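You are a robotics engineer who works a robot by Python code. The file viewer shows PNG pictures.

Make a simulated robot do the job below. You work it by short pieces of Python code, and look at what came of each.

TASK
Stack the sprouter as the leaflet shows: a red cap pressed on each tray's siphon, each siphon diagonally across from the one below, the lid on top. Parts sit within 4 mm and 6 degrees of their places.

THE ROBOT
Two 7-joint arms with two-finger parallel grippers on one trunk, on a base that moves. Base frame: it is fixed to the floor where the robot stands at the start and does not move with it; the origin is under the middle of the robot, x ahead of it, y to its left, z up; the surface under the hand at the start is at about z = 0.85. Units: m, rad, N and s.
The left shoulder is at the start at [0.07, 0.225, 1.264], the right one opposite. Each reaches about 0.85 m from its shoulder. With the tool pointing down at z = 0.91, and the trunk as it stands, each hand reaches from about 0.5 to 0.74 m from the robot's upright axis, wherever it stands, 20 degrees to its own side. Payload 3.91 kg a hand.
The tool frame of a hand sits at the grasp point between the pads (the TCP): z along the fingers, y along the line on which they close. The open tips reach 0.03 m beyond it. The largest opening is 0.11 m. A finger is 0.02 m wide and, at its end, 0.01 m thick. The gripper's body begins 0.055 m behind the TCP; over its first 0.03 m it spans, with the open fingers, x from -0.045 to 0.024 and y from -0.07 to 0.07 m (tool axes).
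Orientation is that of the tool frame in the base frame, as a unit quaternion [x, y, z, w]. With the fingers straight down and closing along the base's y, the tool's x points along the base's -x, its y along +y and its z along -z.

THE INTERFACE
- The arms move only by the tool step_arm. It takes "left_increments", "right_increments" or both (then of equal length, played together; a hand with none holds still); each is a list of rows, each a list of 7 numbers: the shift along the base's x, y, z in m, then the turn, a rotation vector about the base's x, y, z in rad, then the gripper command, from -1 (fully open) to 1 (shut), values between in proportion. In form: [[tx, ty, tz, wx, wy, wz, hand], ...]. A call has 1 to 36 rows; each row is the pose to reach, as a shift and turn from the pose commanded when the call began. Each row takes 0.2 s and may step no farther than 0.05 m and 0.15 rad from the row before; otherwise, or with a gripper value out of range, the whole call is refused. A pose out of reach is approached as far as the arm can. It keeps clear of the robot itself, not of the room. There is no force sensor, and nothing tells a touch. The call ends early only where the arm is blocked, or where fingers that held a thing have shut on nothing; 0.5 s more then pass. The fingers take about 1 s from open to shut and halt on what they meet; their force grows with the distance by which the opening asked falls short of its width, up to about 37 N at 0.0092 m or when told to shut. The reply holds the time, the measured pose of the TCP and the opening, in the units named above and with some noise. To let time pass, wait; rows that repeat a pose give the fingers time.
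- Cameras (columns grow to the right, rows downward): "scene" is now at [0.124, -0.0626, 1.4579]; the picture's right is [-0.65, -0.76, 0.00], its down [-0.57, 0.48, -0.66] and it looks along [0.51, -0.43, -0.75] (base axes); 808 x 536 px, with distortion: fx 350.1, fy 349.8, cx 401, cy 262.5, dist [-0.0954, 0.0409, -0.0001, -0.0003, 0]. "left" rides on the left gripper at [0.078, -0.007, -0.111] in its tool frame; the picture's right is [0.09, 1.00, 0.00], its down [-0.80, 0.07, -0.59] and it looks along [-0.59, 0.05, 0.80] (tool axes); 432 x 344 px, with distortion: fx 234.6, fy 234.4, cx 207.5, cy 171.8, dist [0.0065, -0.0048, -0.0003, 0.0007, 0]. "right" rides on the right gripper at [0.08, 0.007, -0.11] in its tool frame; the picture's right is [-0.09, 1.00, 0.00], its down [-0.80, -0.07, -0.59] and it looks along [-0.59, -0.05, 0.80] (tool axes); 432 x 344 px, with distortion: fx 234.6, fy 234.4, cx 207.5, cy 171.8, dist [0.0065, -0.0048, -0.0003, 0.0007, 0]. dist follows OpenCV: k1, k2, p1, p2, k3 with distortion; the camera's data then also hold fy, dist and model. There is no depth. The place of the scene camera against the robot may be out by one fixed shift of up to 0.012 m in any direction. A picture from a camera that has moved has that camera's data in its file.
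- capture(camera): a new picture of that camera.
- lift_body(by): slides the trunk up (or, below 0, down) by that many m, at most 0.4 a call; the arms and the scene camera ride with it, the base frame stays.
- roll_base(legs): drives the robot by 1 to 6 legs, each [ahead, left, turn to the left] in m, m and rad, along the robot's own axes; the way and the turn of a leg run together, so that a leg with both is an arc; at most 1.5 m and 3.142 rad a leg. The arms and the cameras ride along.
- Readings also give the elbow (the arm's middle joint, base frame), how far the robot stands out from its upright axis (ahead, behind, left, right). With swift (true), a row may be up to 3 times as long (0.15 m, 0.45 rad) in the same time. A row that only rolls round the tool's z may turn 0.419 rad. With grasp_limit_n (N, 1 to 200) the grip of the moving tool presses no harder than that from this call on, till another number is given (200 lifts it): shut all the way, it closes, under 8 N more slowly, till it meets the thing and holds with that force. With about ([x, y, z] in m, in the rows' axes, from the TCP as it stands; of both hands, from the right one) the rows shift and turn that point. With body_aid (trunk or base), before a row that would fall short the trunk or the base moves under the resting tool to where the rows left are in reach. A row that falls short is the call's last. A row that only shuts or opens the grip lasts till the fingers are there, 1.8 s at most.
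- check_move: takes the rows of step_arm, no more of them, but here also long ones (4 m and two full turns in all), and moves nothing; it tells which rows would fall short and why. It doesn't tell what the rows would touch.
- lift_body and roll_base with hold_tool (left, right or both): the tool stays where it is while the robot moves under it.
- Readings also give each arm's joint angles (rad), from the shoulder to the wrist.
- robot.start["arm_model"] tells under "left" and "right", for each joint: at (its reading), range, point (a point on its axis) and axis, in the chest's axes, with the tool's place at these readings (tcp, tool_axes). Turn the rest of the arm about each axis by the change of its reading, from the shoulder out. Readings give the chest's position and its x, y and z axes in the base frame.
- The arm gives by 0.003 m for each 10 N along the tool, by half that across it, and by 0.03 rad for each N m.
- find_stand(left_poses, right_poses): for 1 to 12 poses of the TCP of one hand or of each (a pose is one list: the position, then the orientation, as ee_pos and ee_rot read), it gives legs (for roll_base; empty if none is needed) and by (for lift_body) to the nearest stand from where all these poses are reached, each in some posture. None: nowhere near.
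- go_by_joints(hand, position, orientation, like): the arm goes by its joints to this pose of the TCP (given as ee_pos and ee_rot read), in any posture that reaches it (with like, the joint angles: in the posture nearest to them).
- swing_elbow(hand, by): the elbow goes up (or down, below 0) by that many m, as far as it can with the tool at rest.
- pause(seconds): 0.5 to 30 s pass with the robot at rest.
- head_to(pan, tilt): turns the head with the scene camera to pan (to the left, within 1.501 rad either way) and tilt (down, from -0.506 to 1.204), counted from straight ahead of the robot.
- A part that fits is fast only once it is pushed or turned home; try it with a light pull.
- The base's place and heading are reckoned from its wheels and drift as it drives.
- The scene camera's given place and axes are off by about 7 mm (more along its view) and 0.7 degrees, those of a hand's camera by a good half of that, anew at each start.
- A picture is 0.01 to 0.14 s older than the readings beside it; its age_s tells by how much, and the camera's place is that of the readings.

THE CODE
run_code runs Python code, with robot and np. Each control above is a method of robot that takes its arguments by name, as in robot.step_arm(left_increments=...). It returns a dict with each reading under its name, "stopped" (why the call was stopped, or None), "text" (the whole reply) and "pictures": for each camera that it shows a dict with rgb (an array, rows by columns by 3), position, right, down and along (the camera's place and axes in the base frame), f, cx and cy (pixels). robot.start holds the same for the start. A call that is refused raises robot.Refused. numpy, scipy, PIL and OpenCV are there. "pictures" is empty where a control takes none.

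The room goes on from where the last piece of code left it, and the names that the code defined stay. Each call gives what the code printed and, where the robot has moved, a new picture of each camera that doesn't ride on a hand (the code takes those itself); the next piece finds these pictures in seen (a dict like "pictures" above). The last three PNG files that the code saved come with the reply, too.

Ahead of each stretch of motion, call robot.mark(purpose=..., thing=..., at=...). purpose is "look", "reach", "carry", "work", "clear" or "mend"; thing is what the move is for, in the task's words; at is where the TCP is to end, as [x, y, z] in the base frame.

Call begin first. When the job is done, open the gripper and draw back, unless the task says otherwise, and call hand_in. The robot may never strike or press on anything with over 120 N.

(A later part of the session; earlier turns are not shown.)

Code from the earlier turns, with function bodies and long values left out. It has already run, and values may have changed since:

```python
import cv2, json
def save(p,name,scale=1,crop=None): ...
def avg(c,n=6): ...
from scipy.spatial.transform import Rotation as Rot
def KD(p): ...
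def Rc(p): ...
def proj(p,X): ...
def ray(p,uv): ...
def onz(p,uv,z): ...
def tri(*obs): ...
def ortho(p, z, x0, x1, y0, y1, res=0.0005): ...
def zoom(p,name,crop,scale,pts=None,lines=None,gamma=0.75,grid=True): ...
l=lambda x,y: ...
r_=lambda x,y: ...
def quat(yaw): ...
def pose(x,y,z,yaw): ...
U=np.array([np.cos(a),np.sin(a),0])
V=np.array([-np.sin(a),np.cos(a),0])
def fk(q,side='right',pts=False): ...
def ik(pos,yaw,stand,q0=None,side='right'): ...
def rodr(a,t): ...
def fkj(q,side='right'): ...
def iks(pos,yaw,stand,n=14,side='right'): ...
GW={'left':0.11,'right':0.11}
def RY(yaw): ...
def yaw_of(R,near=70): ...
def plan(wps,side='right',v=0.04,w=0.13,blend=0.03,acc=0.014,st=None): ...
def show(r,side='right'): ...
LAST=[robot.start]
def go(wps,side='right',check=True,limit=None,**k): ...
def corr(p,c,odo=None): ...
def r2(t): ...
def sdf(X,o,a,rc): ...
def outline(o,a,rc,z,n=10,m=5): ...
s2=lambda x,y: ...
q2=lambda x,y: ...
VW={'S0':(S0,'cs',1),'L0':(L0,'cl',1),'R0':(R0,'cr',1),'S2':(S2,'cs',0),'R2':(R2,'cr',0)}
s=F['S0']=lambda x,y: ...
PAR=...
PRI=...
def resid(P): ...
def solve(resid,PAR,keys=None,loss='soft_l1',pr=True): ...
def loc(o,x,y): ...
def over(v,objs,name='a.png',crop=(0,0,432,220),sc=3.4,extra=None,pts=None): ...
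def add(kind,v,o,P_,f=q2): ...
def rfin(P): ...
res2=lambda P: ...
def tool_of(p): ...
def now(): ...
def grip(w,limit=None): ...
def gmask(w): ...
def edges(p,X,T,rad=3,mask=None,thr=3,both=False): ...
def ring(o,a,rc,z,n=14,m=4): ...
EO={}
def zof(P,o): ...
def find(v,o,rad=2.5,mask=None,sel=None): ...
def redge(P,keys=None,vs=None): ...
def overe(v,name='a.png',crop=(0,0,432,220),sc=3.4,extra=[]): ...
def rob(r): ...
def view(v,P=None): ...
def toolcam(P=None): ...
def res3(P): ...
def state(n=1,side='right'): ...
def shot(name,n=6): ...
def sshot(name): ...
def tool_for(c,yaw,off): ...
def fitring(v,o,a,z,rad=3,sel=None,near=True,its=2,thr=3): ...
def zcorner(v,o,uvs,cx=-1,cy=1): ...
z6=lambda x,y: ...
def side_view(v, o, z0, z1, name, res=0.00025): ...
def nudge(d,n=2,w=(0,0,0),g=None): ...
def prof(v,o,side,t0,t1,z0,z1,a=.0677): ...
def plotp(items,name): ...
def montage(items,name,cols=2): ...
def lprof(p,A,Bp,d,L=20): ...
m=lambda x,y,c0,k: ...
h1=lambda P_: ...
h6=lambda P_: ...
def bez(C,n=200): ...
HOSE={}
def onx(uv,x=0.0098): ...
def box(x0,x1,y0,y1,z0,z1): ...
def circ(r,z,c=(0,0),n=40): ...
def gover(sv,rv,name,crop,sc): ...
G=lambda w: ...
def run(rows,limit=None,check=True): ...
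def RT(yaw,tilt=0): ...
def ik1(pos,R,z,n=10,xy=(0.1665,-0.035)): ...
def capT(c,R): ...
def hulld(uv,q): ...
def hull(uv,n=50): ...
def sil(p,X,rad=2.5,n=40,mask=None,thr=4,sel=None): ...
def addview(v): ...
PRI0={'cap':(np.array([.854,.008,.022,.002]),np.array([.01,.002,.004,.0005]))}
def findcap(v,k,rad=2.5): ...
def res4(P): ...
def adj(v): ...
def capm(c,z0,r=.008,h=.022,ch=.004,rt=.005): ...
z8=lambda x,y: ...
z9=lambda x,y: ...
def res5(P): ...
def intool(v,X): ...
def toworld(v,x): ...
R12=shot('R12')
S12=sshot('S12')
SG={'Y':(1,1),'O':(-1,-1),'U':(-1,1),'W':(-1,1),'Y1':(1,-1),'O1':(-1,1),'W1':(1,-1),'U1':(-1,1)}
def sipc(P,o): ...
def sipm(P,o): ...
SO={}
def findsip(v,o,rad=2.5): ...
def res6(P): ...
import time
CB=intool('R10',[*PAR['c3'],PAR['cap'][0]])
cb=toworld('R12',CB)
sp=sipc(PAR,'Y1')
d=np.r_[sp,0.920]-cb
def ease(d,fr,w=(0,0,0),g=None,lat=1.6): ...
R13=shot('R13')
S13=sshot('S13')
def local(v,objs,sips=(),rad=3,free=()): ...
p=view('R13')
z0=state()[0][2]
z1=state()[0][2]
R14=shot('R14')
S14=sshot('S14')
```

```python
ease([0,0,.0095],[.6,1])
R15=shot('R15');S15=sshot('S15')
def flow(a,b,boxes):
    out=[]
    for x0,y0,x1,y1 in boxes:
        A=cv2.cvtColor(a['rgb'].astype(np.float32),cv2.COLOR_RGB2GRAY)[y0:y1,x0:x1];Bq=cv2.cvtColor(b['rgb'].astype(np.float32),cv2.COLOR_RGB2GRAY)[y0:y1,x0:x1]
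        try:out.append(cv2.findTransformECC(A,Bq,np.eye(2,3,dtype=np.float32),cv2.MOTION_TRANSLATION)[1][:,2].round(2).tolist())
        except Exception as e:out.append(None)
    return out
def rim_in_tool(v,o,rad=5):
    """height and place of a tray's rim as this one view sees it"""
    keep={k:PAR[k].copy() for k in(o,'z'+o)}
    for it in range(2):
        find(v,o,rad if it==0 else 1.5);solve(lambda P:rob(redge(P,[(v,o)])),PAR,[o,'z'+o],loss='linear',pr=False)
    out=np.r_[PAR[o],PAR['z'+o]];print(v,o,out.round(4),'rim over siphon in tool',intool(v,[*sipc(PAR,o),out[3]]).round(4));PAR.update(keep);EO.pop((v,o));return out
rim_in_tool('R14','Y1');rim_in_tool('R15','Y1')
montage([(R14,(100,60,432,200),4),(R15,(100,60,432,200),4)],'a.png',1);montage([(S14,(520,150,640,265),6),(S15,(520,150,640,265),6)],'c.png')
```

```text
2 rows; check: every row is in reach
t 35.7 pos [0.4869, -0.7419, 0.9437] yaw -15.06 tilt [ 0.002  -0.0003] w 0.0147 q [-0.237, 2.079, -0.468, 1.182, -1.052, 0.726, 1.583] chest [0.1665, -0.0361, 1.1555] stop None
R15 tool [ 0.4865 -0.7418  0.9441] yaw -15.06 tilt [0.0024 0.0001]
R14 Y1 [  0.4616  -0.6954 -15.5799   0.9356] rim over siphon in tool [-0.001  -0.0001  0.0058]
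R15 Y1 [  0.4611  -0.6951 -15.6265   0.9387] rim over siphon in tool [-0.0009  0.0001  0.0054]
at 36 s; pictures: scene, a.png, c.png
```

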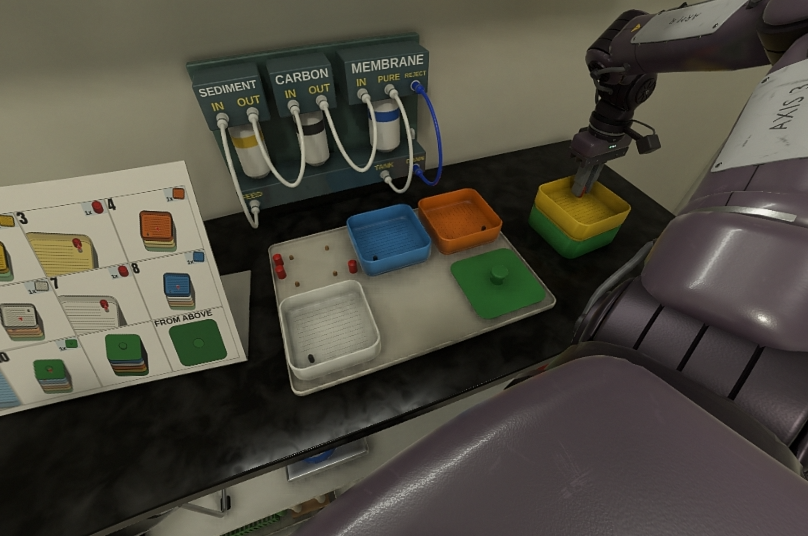

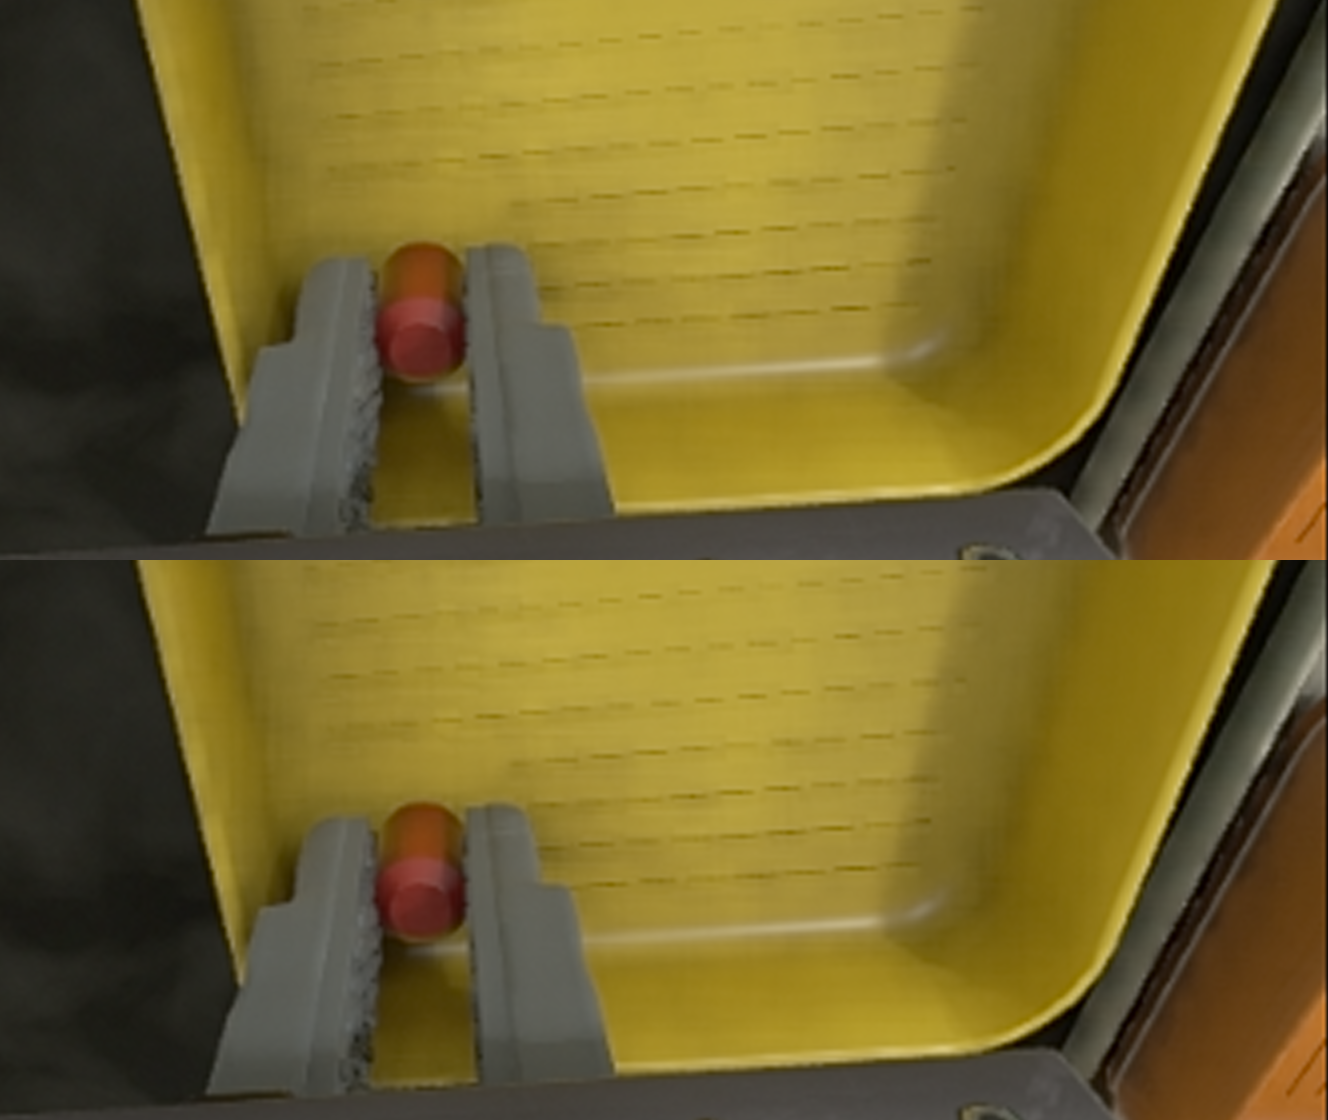

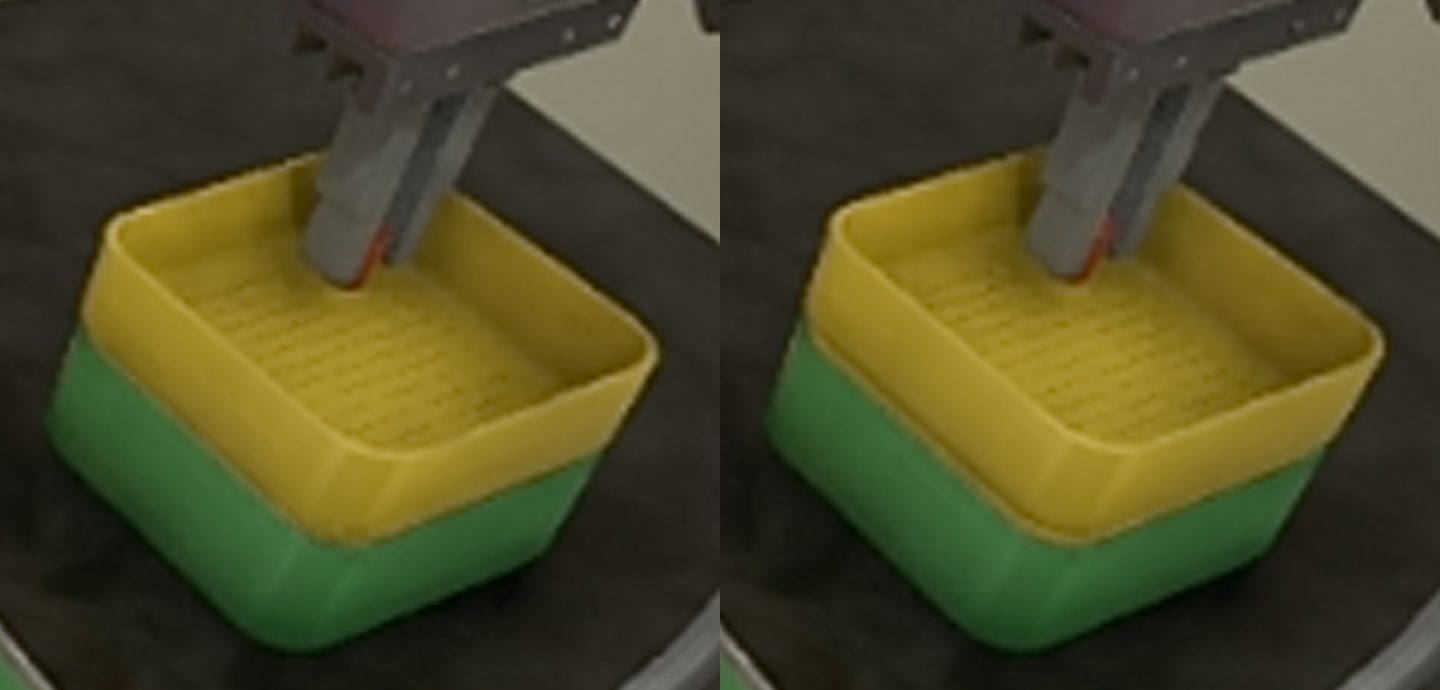

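```python
run([[.0004,-.0002,-.0035,0,0,0,1],[.0004,-.0002,-.0035,0,0,0,G(.021)]],check=False)
R16=shot('R16');S16=sshot('S16');rim_in_tool('R16','Y1')
B=PAR['B'];plotp([(v+' left',prof(v,B,90,-.04,.04,.84,.96,.0672)) for v in('S12','S14','S15','S16')]+[(v+' front',prof(v,B,180,-.04,.04,.84,.96,.0672)) for v in('S15','S16')],'a.png')
p0=state()[0];g=loc('O',-.0658,0);yw=PAR['O'][2]+90
robot.mark(purpose='reach',thing='orange tray',at=[*map(float,g),0.902])
r=run(plan([((p0[0],p0[1],0.995),-15,.021),((*(p0[:2]*.25+g*.75),0.99),yw-15,.024),((*g,0.95),yw,.024)]))
R17=shot('R17');S17=sshot('S17');local('R17',['O','U']);overe('R17','b.png');zoom(S17,'c.png',(520,150,640,265),8)
```

```text
t 36.5 pos [0.4876, -0.7417, 0.9421] yaw -15.06 tilt [0.0042 0.0015] w 0.0206 q [-0.25, 2.073, -0.459, 1.176, -1.049, 0.724, 1.585] chest [0.1666, -0.0361, 1.1556] stop None
R16 tool [ 0.4873 -0.7424  0.9419] yaw -15.05 tilt [0.0042 0.0019]
R16 Y1 [  0.4618  -0.6956 -15.5931   0.9365] rim over siphon in tool [-0.001   0.0002  0.0054]
16 rows; check: every row is in reach
t 40.6 pos [0.5565, -0.4956, 0.9501] yaw 70.46 tilt [0.0033 0.0023] w 0.024 q [-0.176, 2.307, -0.204, 1.927, -0.909, 0.538, 0.871] chest [0.1659, -0.0351, 1.1547] stop None
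R17 tool [ 0.5565 -0.4964  0.9502] yaw 70.51 tilt [0.0024 0.0044]
R17 d [ 0.0002  0.0009  0.0009 -0.0002  0.0008 -0.0001] rms 0.35 59
at 41 s; pictures: scene, a.png, b.png, c.png
```

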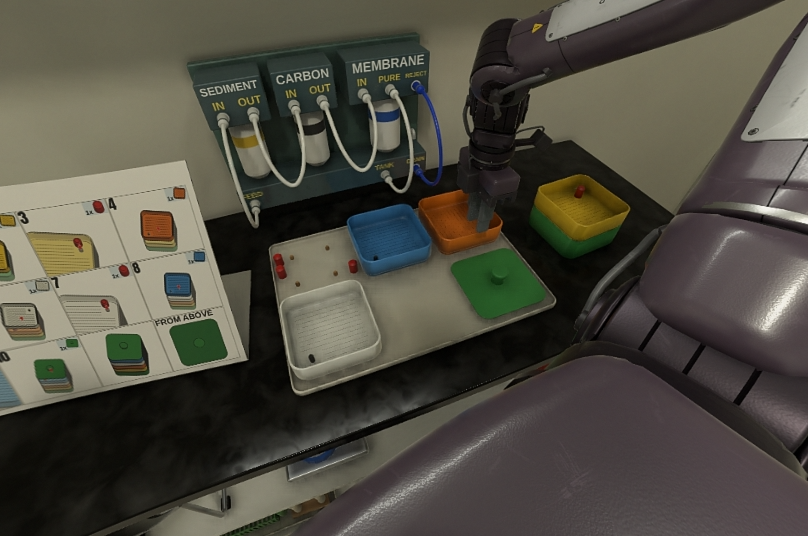

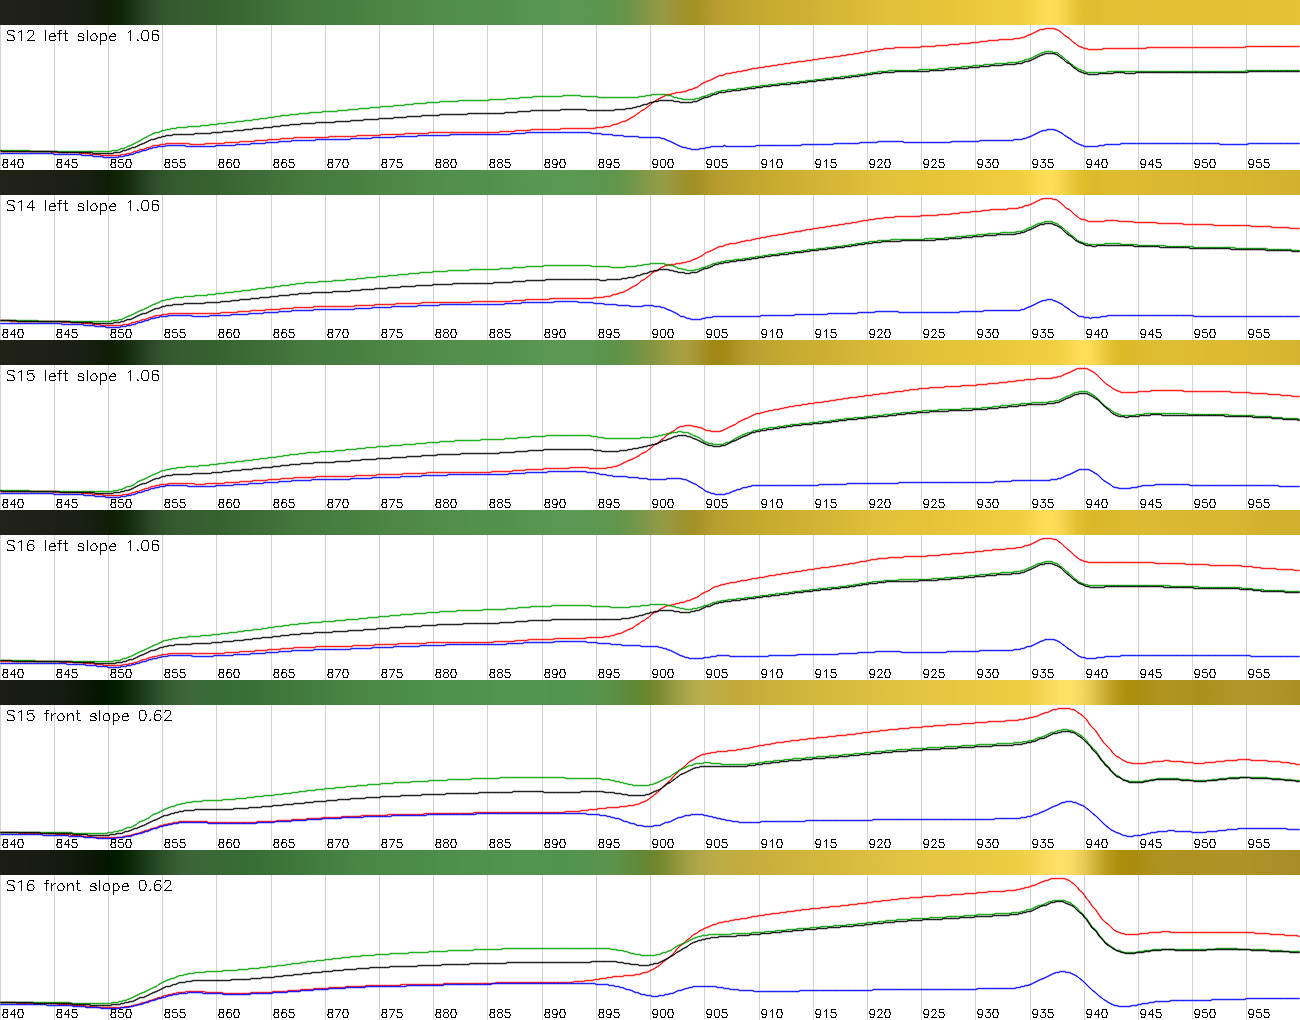

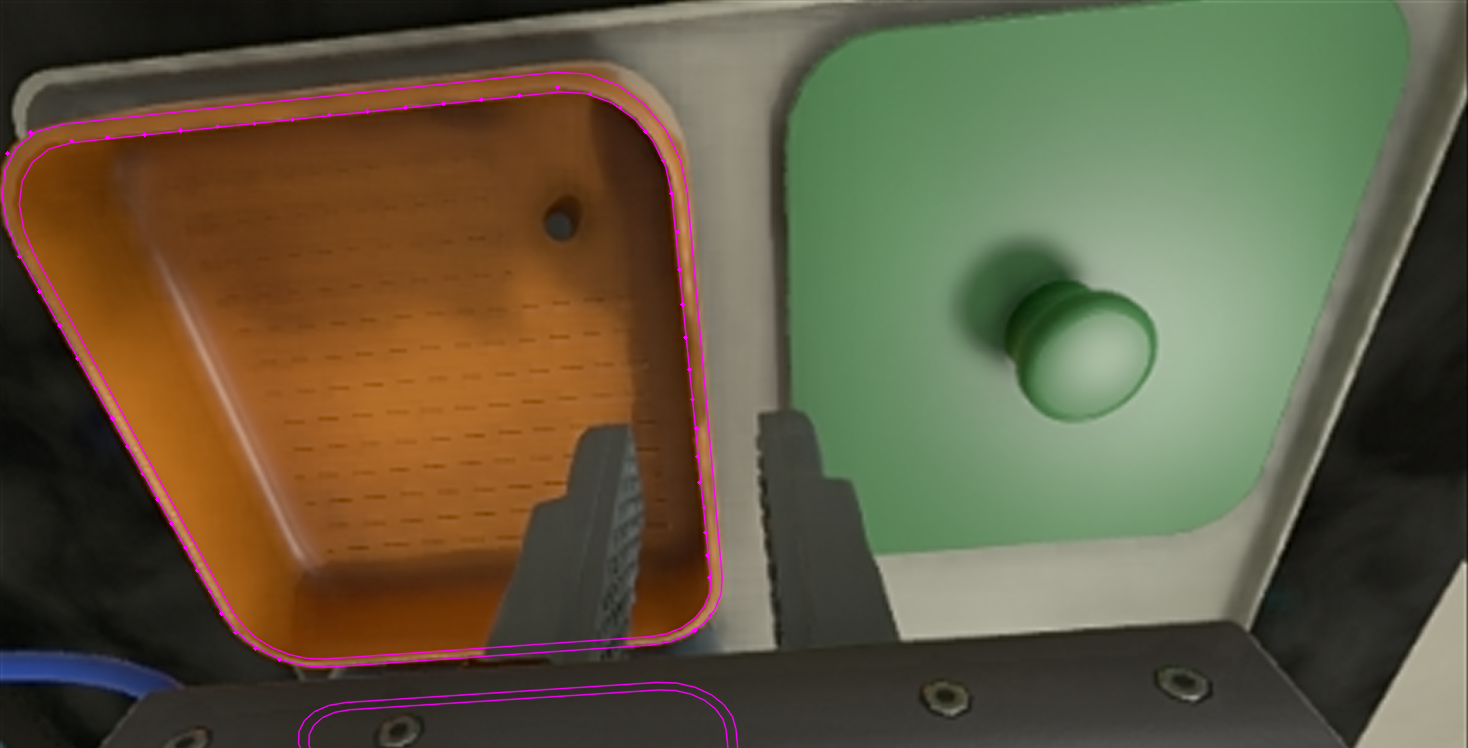

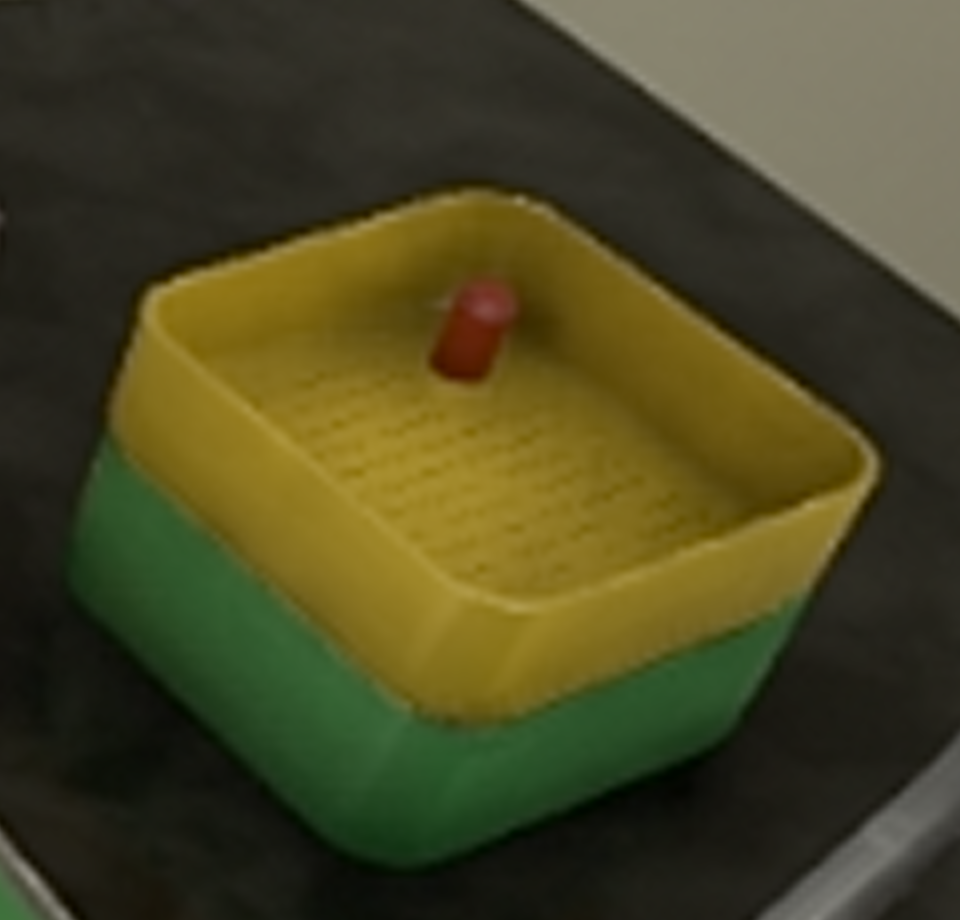

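```python
t=g-adj('R17')[:2];print(adj('R17'))
r=run(plan([((*t,0.902),yw,.02)],acc=.01));r=grip(0.0);R18=shot('R18')
def dense(L,step=.004):
    out=[]
    for l in L:
        for a,b in zip(l[:-1],l[1:]):out.append(np.linspace(a,b,max(2,int(np.linalg.norm(b-a)/step)+1)))
    return np.concatenate(out)
def gpts(w):
    L=box(-.026,.026,-.064,.064,-.055,-.112)+box(-.045,-.02,-.03,.03,-.06,-.105)+box(.07,.105,-.008,.022,-.098,-.135)+[circ(.04,z) for z in(-.12,-.135,-.15)]+[circ(.052,z) for z in(-.17,-.19,-.21,-.23,-.25,-.27)]
    for s_ in(-1,1):L+=box(-.01,.01,s_*w/2,s_*(w/2+.0105),.03,.003)+box(-.01,.01,s_*w/2,s_*(w/2+.015),.003,-.055)
    return dense(L)
def traypts(c,zr):return dense([outline(np.array([c[0],c[1],0]),.0672,.0215,zr+z) for z in(0,.016,.032)]+[outline(np.array([c[0],c[1],0]),a,.018,zr+.042) for a in(.063,.045,.025)])
from scipy.spatial import cKDTree
lf=np.array([[.6214,-.0575,.851],[.7517,-.1213,1.118],[.797,-.1406,.851]]);ld=np.array([.429,.903,0])
LEAF=np.concatenate([dense([lf+ld*k]) for k in np.arange(0,.15,.005)])
OBST={'hose':cKDTree(dense(list(HOSE.values()),.002)),'leaflet':cKDTree(LEAF)}
def solid(X,o,ztop,a=.0672):
    d=sdf(X,o,a,min(a,.0215));h=X[:,2]-ztop;return np.where((d>0)&(h>0),np.hypot(d,h),np.maximum(d,h)).min()
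def clear(rows,pts,solids,st=None):
    p0,R0_,_=st or state();rows=np.r_[np.zeros((1,7)),np.array(rows)];best={}
    for i in range(len(rows)-1):
        for f in(.33,.66,1):
            r=rows[i]*(1-f)+rows[i+1]*f;X=p0+r[:3]+(Rot.from_rotvec(r[3:6])*R0_).apply(pts)
            d={k:T.query(X)[0].min() for k,T in OBST.items()};d.update({k:solid(X,*a) for k,a in solids.items()})
            for k in d:
                if k not in best or d[k]<best[k][0]:best[k]=(round(float(d[k]),4),i+1)
    print('clearance (m,row)',best)
def inhand(v,zr):
    p=VW[v][0];tc=p['tp']+p['tR']@[0,-.0657,zr];y=yaw_of(Rot.from_matrix(p['tR']));A=fitring(v,[tc[0],tc[1],y],.0642,tc[2],rad=4);x=(np.r_[A[0][:2],tc[2]]-p['tp'])@p['tR'];print('in hand',x.round(4),(A[0][2]-y).round(2));return x,A
zr=R18['tp'][2]+adj('R17')[2]-.8973;IH,A=inhand('R18',zr);zoom(R18,'a.png',(0,0,432,220),3.4,pts=A[1])
p0=state()[0];yb=PAR['Y1'][2];t=tool_for(PAR['Y1'],yb,IH);zh=.9355+.038+zr+.013
path=[(p0+[0,0,.012]-.004*U,70.3,0),(p0+[0,0,.055]-.065*U,70.3,0),(p0+[0,0,.108]-.07*U-.01*V,62,0),((*t,p0[2]+.108),yb,0),((*t,zh),yb,0)]
rows=plan(path);clear(rows,np.r_[gpts(.003),traypts(IH,zr)],{'U':(PAR['U'],.8975),'knob':(PAR['D'],.89,.015),'lid':(PAR['D'],.863),'Y1':(PAR['Y1'],.936)});run(rows,check='only')
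```

```text
[ 0.00018272  0.00130167 -0.00018467]
5 rows; check: every row is in reach
t 41.9 pos [0.5545, -0.4954, 0.9016] yaw 70.46 tilt [-0.0016 -0.0012] w 0.0208 q [-0.283, 2.236, -0.194, 1.923, -0.853, 0.421, 0.885] chest [0.166, -0.0352, 1.1547] stop None
t 42.7 pos [0.555, -0.4968, 0.9027] yaw 70.46 tilt [ 0.0062 -0.0054] w 0.0023 q [-0.272, 2.231, -0.204, 1.922, -0.85, 0.424, 0.878] chest [0.166, -0.0352, 1.1547] stop None
R18 tool [ 0.5546 -0.4974  0.9027] yaw 70.51 tilt [ 0.0056 -0.0048]
 fit [ 0.617  -0.5181 70.418 ] n 30 med mm 0.03
in hand [-0.0012 -0.0657  0.0052] -0.09
clearance (m,row) {'hose': (0.0175, 2), 'leaflet': (0.3488, 1), 'U': (0.0151, 1), 'knob': (0.0296, 3), 'lid': (0.0155, 1), 'Y1': (0.0085, 18)}
18 rows; check: every row is in reach
at 43 s; pictures: scene, a.png
```

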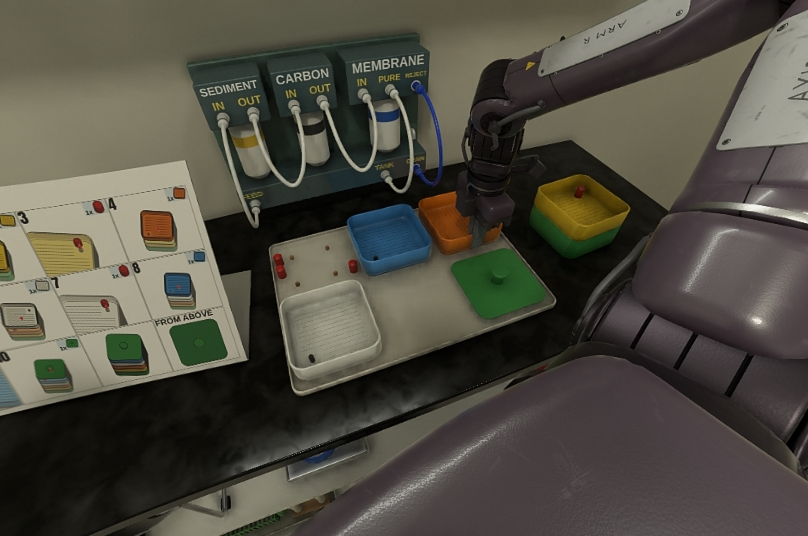

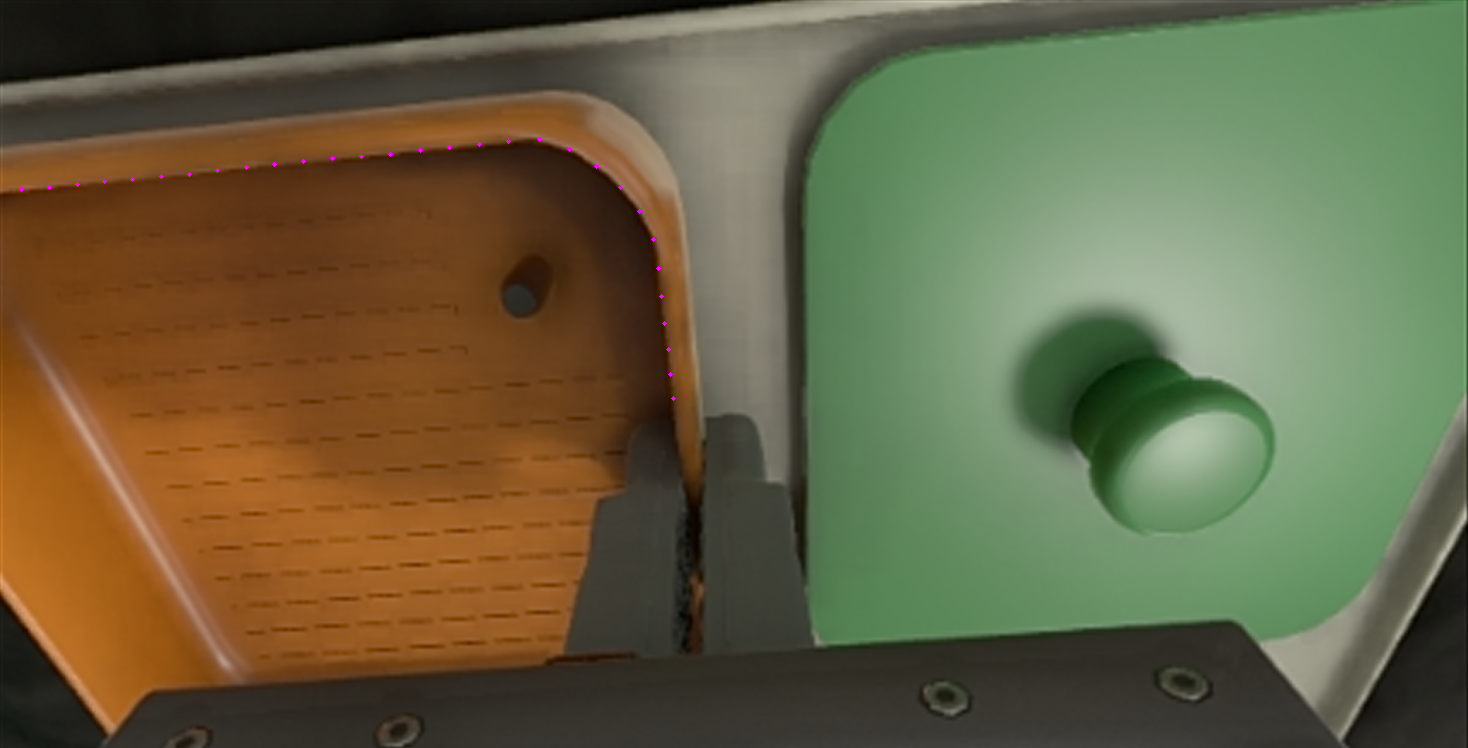

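```python
def st_of(r):return np.array(r['right_ee_pos']),Rot.from_quat(r['right_ee_rot']),r
robot.mark(purpose='carry',thing='orange tray',at=[*map(float,t),float(zh-.013)])
r=run(plan(path,st=st_of(LAST[-2])))
R19=shot('R19');S19=sshot('S19')
def align(v,zr):
    IH,A=inhand(v,zr);p=VW[v][0];tc=p['tp']+p['tR']@IH
    C=fitring(v,A[0],.0672,tc[2]-.032);D=fitring(v,PAR['B'],.0672,.852)
    print('base - tray wall foot',(D[0]-C[0]).round(4),' base - rim',(D[0]-A[0]).round(4),'rim z',tc[2].round(4))
    zoom(p,'a.png',(0,0,240,140),6,pts=np.r_[A[1],C[1],D[1]]);return D[0]-C[0],tc[2]
off,zrim=align('R19',zr);zoom(S19,'b.png',(515,120,655,265),7)
```

```text
18 rows; check: every row is in reach
t 46.8 pos [0.4792, -0.6334, 0.9915] yaw -15.51 tilt [-0.0085 -0.0029] w 0.0025 q [0.206, 2.211, -0.571, 1.684, -1.176, 0.578, 1.824] chest [0.1665, -0.0352, 1.1541] stop None
R19 tool [ 0.4787 -0.6336  0.9919] yaw -15.51 tilt [-0.0075 -0.0024]
 fit [  0.4625  -0.6971 -15.4439] n 30 med mm 0.07
in hand [-0.0013 -0.0655  0.0052] 0.07
 fit [  0.4616  -0.6975 -15.5281] n 34 med mm 0.08
 fit [  0.461   -0.6971 -15.5644] n 50 med mm 0.09
base - tray wall foot [-0.0006  0.0004 -0.0363]  base - rim [-0.0015  0.0001 -0.1204] rim z 0.9871
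at 47 s; pictures: scene, a.png, b.png
```

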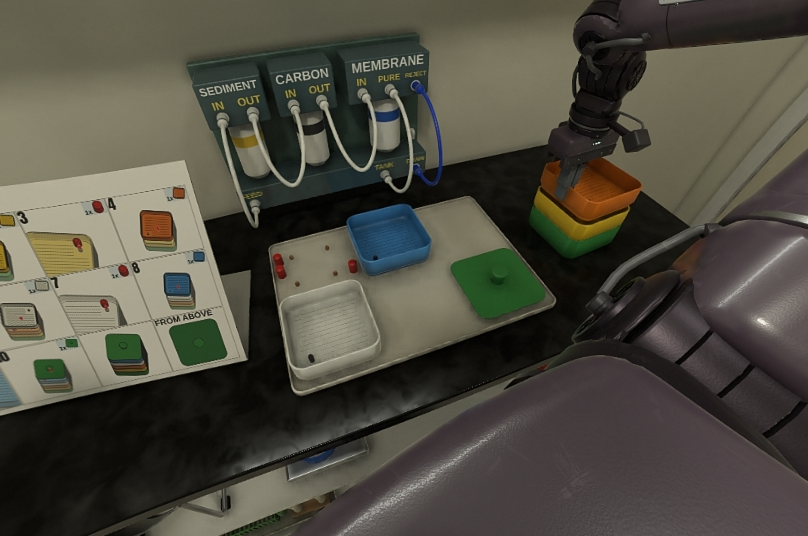

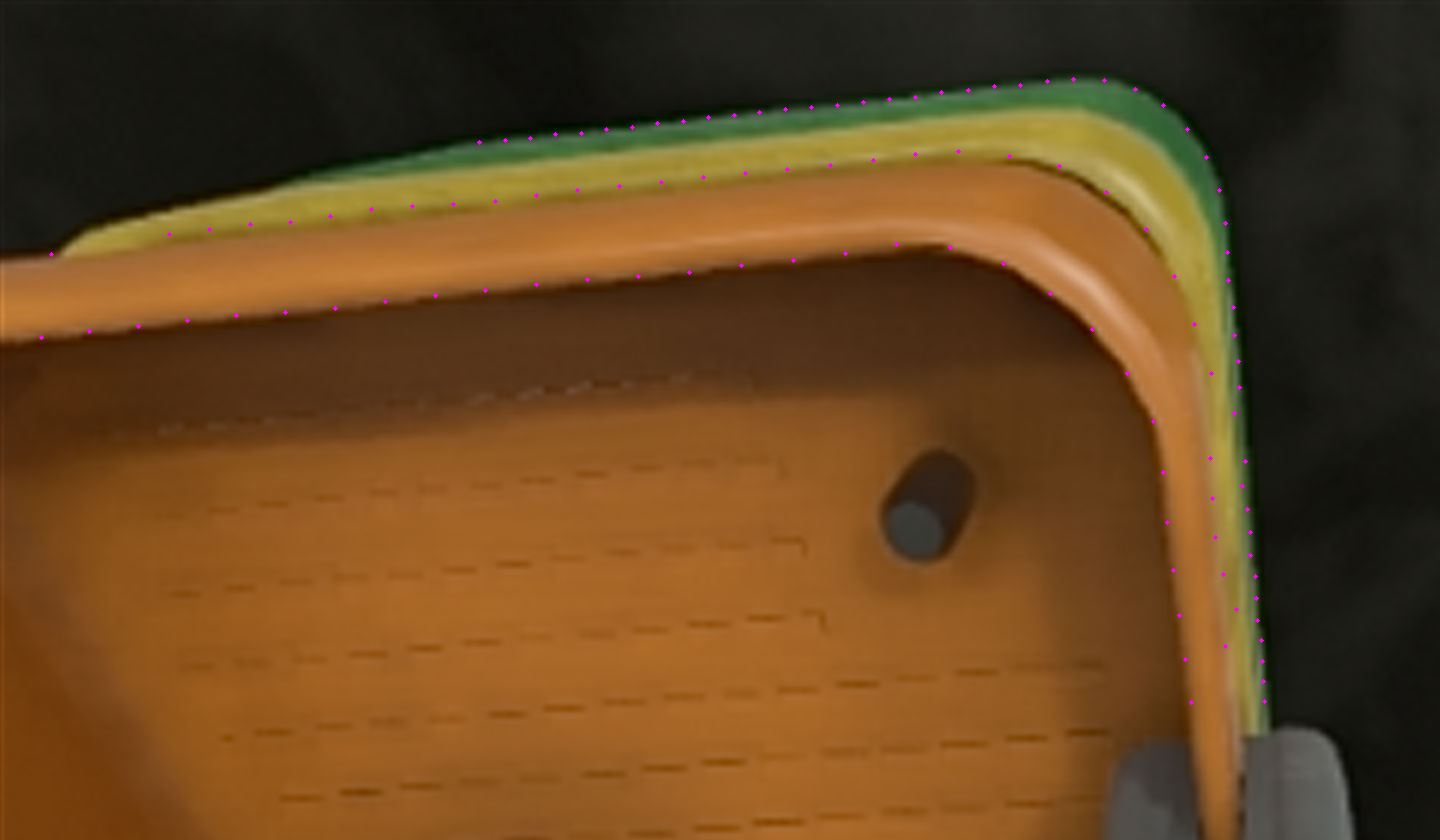

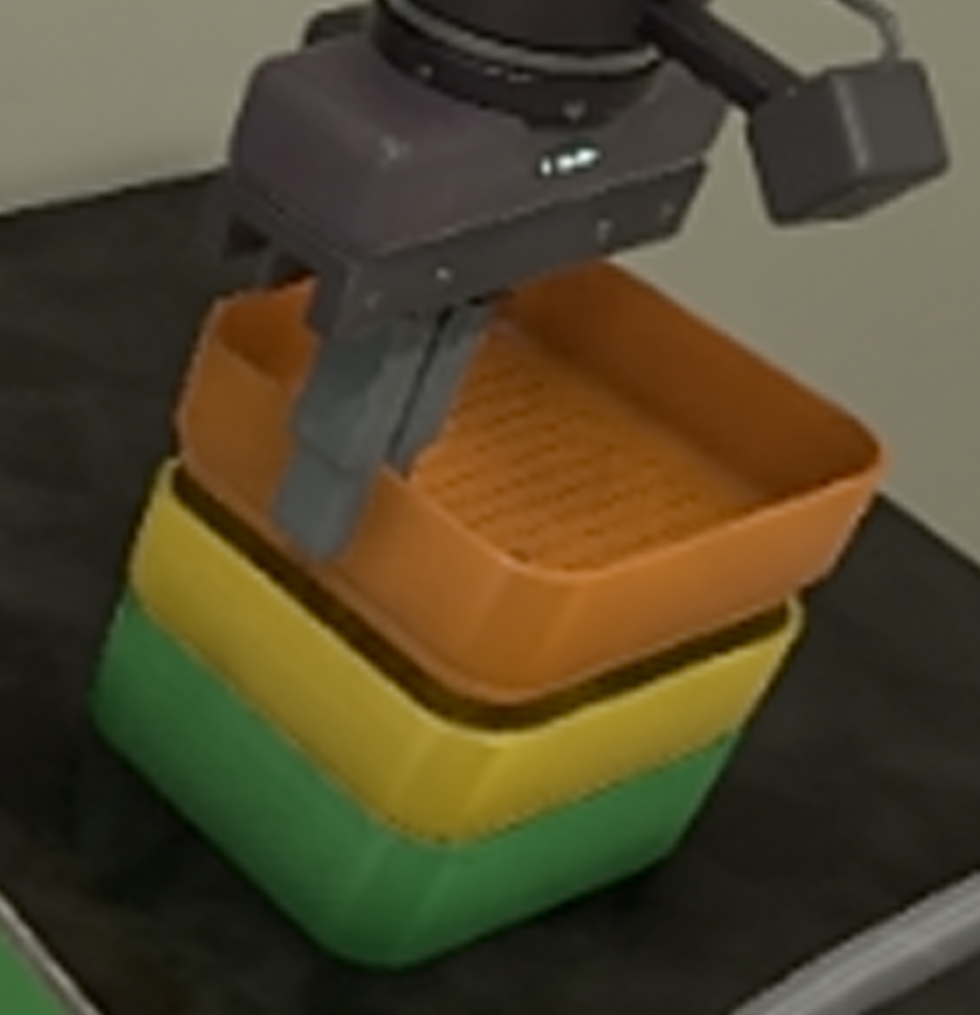

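```python
ease([-.001,0,-.0155],[.25,.55,.82,1],w=(.0075,.0024,-.001),lat=3)
R20=shot('R20');S20=sshot('S20');off,zrim=align('R20',zr);zoom(S20,'b.png',(515,120,655,265),7)
plotp([(v+' left',prof(v,B,90,.02,.046,.84,1.0,.0672)) for v in('S19','S20')]+[(v+' front',prof(v,B,180,-.04,.04,.84,1.0,.0672)) for v in('S19','S20')],'c.png')
```

```text
4 rows; check: every row is in reach
t 48.1 pos [0.4791, -0.6331, 0.9786] yaw -15.63 tilt [-0.0025 -0.0037] w 0.0025 q [0.215, 2.185, -0.592, 1.688, -1.159, 0.555, 1.831] chest [0.1655, -0.0349, 1.1532] stop None
R20 tool [ 0.4787 -0.6331  0.9787] yaw -15.66 tilt [-0.0011 -0.0048]
 fit [  0.4622  -0.6966 -15.6364] n 30 med mm 0.08
in hand [-0.0013 -0.0656  0.0052] 0.02
 fit [  0.4623  -0.6969 -15.6892] n 27 med mm 0.06
 fit [  0.4612  -0.6965 -15.6792] n 49 med mm 0.07
base - tray wall foot [-0.001   0.0004  0.01  ]  base - rim [-0.001   0.0001 -0.0428] rim z 0.9735
at 48 s; pictures: scene, a.png, b.png, c.png
```

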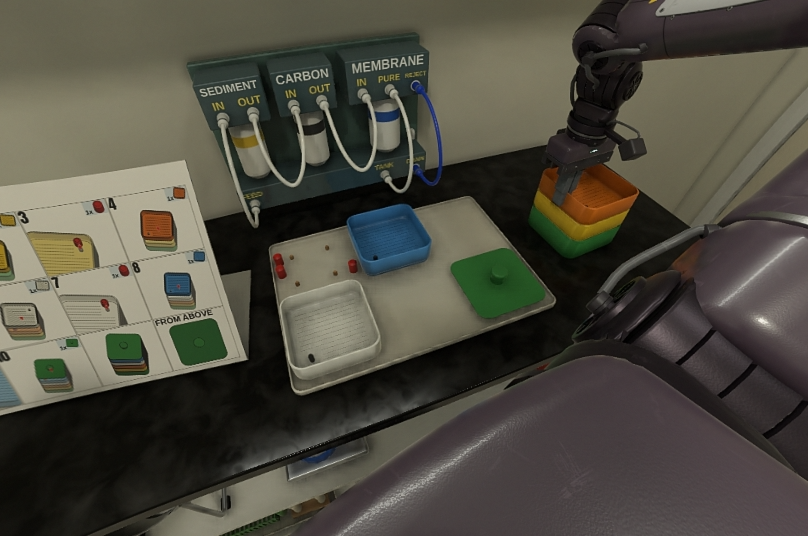

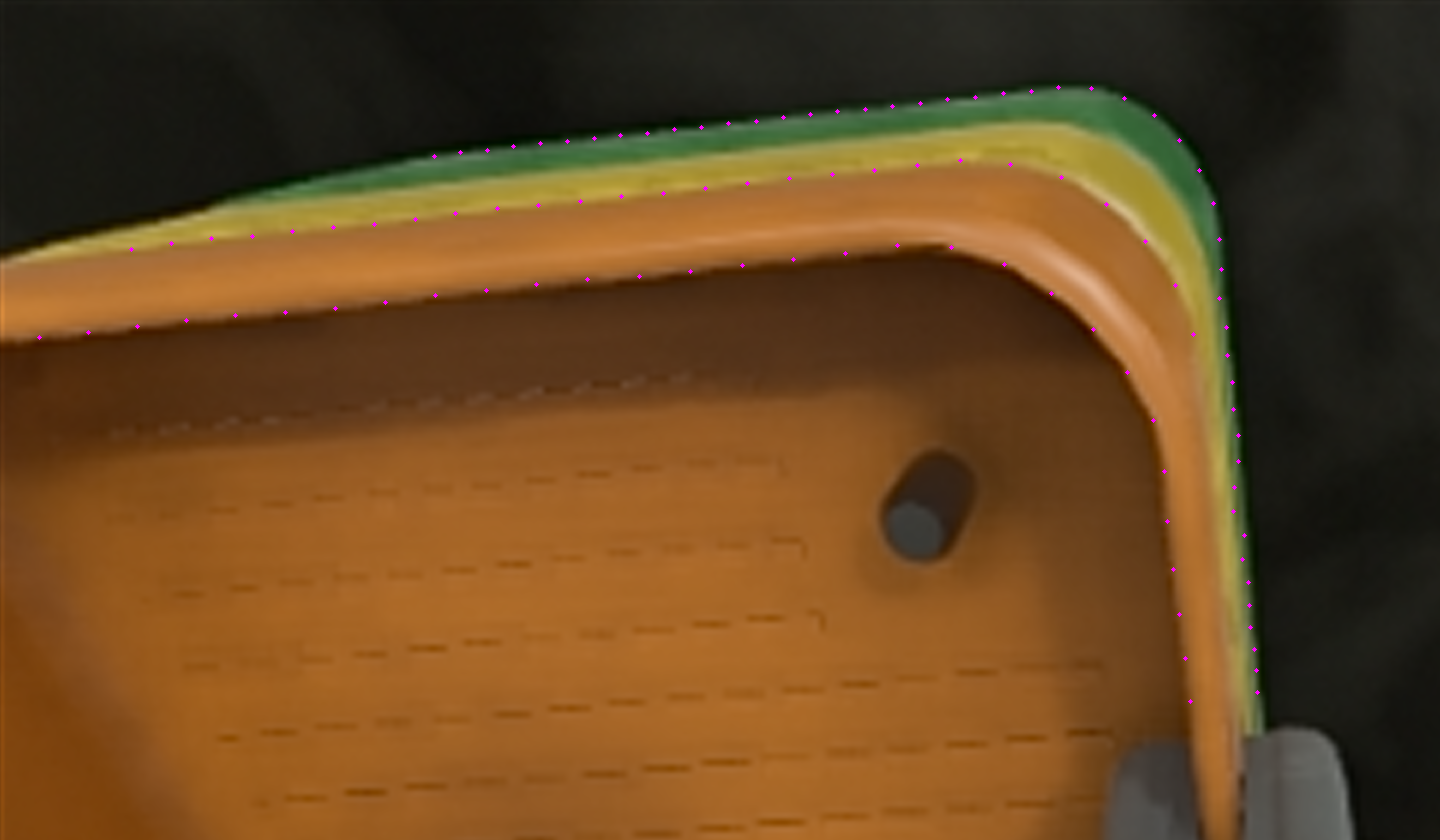

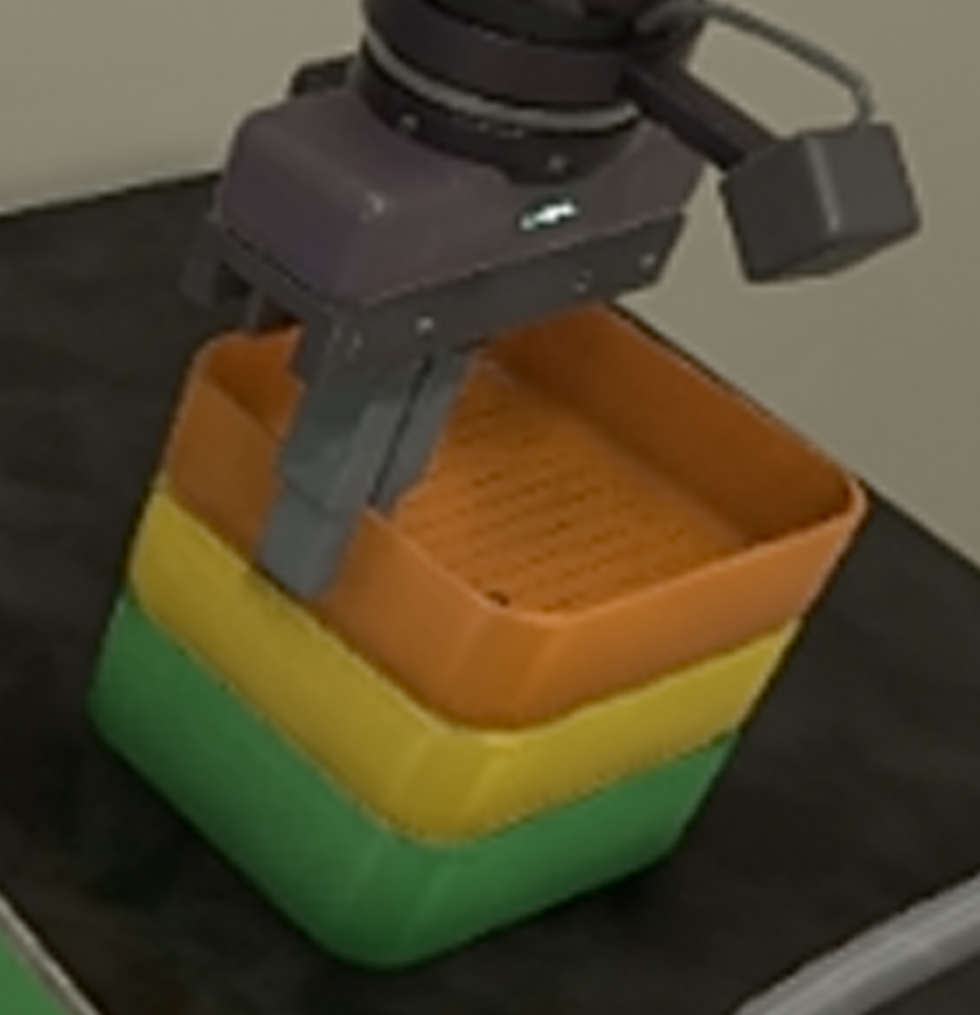

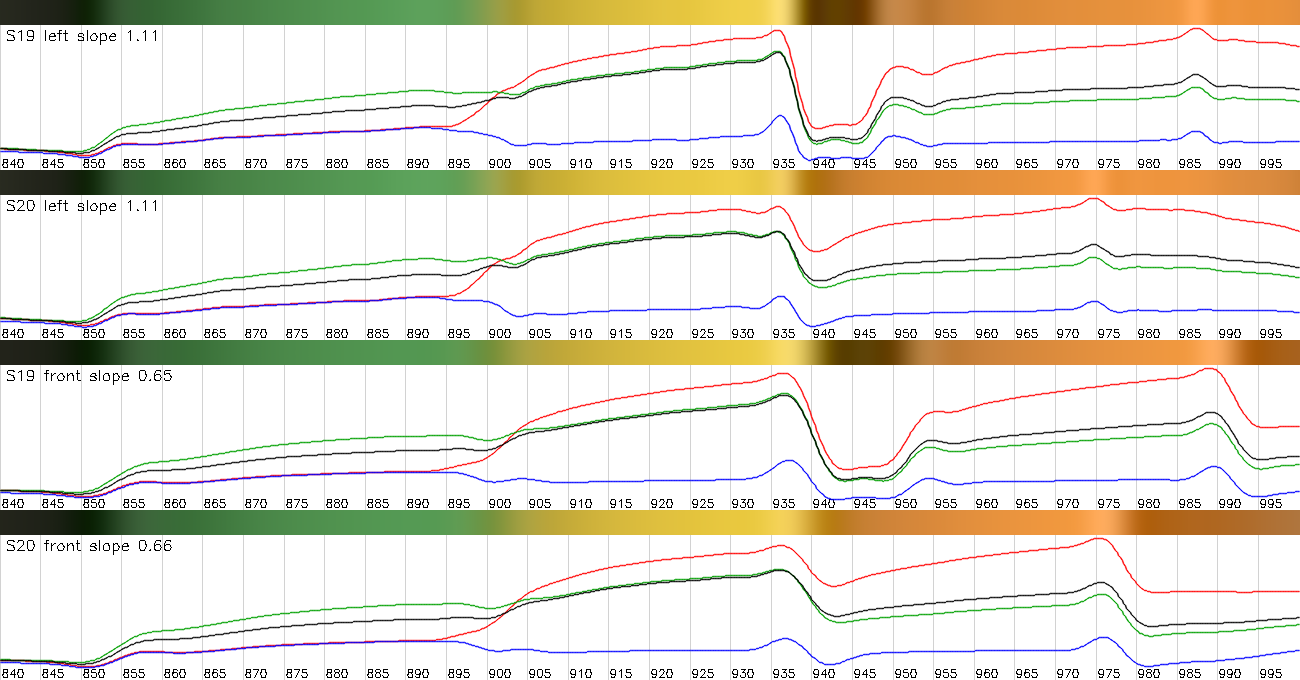

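```python
PAR['O1']=np.array([.4625,-.6960,-15.6]);PAR['zO1']=np.array([.9738])
# left rim of the steel tray (outer top edge)
for z in(.858,.862,.866,.870):
    A=onz(view('R9'),[q2(1124,295),q2(1038,465),q2(952,635)],z);Bq=onz(view('S6'),[m(42,200,(280,275),0),m(122,620,(280,275),0)],z);C=onz(view('L0'),[l(857,650),l(760,860)],z)
    n=r2(-19.7)@[0,1];print(z,((A[:,:2]-PAR['c1'])@n).round(4),((Bq[:,:2]-PAR['c1'])@n).round(4),((C[:,:2]-PAR['c1'])@n).round(4))
def capgrip(c,yaw,tilt,zlow=.8635):
    # lowest finger corner at zlow, the cap's axis through the middle of the pad's end
    R=RT(yaw,tilt);tip=np.r_[c[:2],zlow+.01*np.sin(np.radians(abs(tilt)))]
    return tip-R.apply([0,0,.03]),R
def cl(p,R,solids,w=.022):
    X=p+R.apply(gpts(w));d={k:T.query(X)[0].min()-(.004 if k=='hose' else 0) for k,T in OBST.items()};d.update({k:solid(X,*a) for k,a in solids.items()});return d
cs=lambda k:(np.r_[PAR[k][:2],0],.879,.008)
for k,sol in(('c1',{'W':(PAR['W'],.8975),'U':(PAR['U'],.8975),'c2':cs('c2')}),('c2',{'U':(PAR['U'],.8975)})):
    print(k)
    for tilt in(10,20,25,30,40):
        for yaw in(-10,0,10,25,40):
            d=cl(*capgrip(PAR[k],yaw,tilt),sol);print('  t%d y%d'%(tilt,yaw),' '.join('%s %.0f'%(a[:2],b*1000) for a,b in d.items()),end=' |')
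        print()
print('c4',cl(*capgrip(PAR['c4'],70,0),{'W':(PAR['W'],.8975),'U':(PAR['U'],.8975)}))
```

```text
0.858 [0.0201 0.0202 0.0204] [0.0176 0.0173] [0.0227 0.0197]
0.862 [0.0179 0.018  0.0181] [0.0171 0.0167] [0.0224 0.0194]
0.866 [0.0156 0.0157 0.0159] [0.0165 0.0161] [0.022 0.019]
0.87 [0.0134 0.0135 0.0136] [0.0159 0.0156] [0.0216 0.0187]
c1
  t10 y-10 ho -3 le 16 W 68 U 85 c2 14 |  t10 y0 ho -2 le 22 W 66 U 82 c2 12 |  t10 y10 ho -0 le 22 W 62 U 81 c2 9 |  t10 y25 ho -1 le 28 W 54 U 82 c2 5 |  t10 y40 ho -2 le 33 W 49 U 81 c2 0 |
  t20 y-10 ho 11 le 15 W 54 U 80 c2 14 |  t20 y0 ho 13 le 22 W 52 U 75 c2 12 |  t20 y10 ho 14 le 26 W 49 U 72 c2 10 |  t20 y25 ho 10 le 38 W 42 U 71 c2 5 |  t20 y40 ho 12 le 50 W 41 U 57 c2 0 |
  t25 y-10 ho 19 le 15 W 42 U 77 c2 15 |  t25 y0 ho 21 le 22 W 42 U 71 c2 12 |  t25 y10 ho 22 le 30 W 42 U 67 c2 10 |  t25 y25 ho 15 le 43 W 37 U 65 c2 5 |  t25 y40 ho 12 le 56 W 36 U 45 c2 1 |
  t30 y-10 ho 27 le 15 W 29 U 74 c2 15 |  t30 y0 ho 29 le 24 W 29 U 67 c2 13 |  t30 y10 ho 30 le 34 W 29 U 62 c2 11 |  t30 y25 ho 24 le 48 W 29 U 59 c2 6 |  t30 y40 ho 16 le 61 W 29 U 33 c2 1 |
  t40 y-10 ho 44 le 17 W 3 U 70 c2 16 |  t40 y0 ho 46 le 29 W 3 U 60 c2 14 |  t40 y10 ho 47 le 40 W 3 U 53 c2 12 |  t40 y25 ho 45 le 55 W 3 U 48 c2 7 |  t40 y40 ho 31 le 62 W 6 U 14 c2 2 |
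c2
  t10 y-10 ho -3 le 2 U 86 |  t10 y0 ho -2 le 3 U 82 |  t10 y10 ho -3 le 11 U 81 |  t10 y25 ho -3 le 19 U 82 |  t10 y40 ho -3 le 19 U 81 |
  t20 y-10 ho 2 le 7 U 80 |  t20 y0 ho -1 le 17 U 75 |  t20 y10 ho -2 le 26 U 72 |  t20 y25 ho -0 le 30 U 66 |  t20 y40 ho -4 le 35 U 56 |
  t25 y-10 ho 2 le 14 U 77 |  t25 y0 ho -1 le 24 U 71 |  t25 y10 ho -3 le 32 U 67 |  t25 y25 ho 1 le 37 U 55 |  t25 y40 ho -2 le 44 U 43 |
  t30 y-10 ho -2 le 22 U 75 |  t30 y0 ho 1 le 32 U 67 |  t30 y10 ho 4 le 36 U 62 |  t30 y25 ho 9 le 40 U 45 |  t30 y40 ho -3 le 45 U 30 |
  t40 y-10 ho 14 le 24 U 69 |  t40 y0 ho 18 le 34 U 60 |  t40 y10 ho 21 le 37 U 53 |  t40 y25 ho 21 le 40 U 33 |  t40 y40 ho 17 le 45 U 3 |
c4 {'hose': np.float64(0.021934301570403148), 'leaflet': np.float64(0.13814822156265397), 'W': np.float64(0.02983006903154476), 'U': np.float64(0.0036690737598390893)}
at 48 s; pictures: none, as the robot has not moved
```

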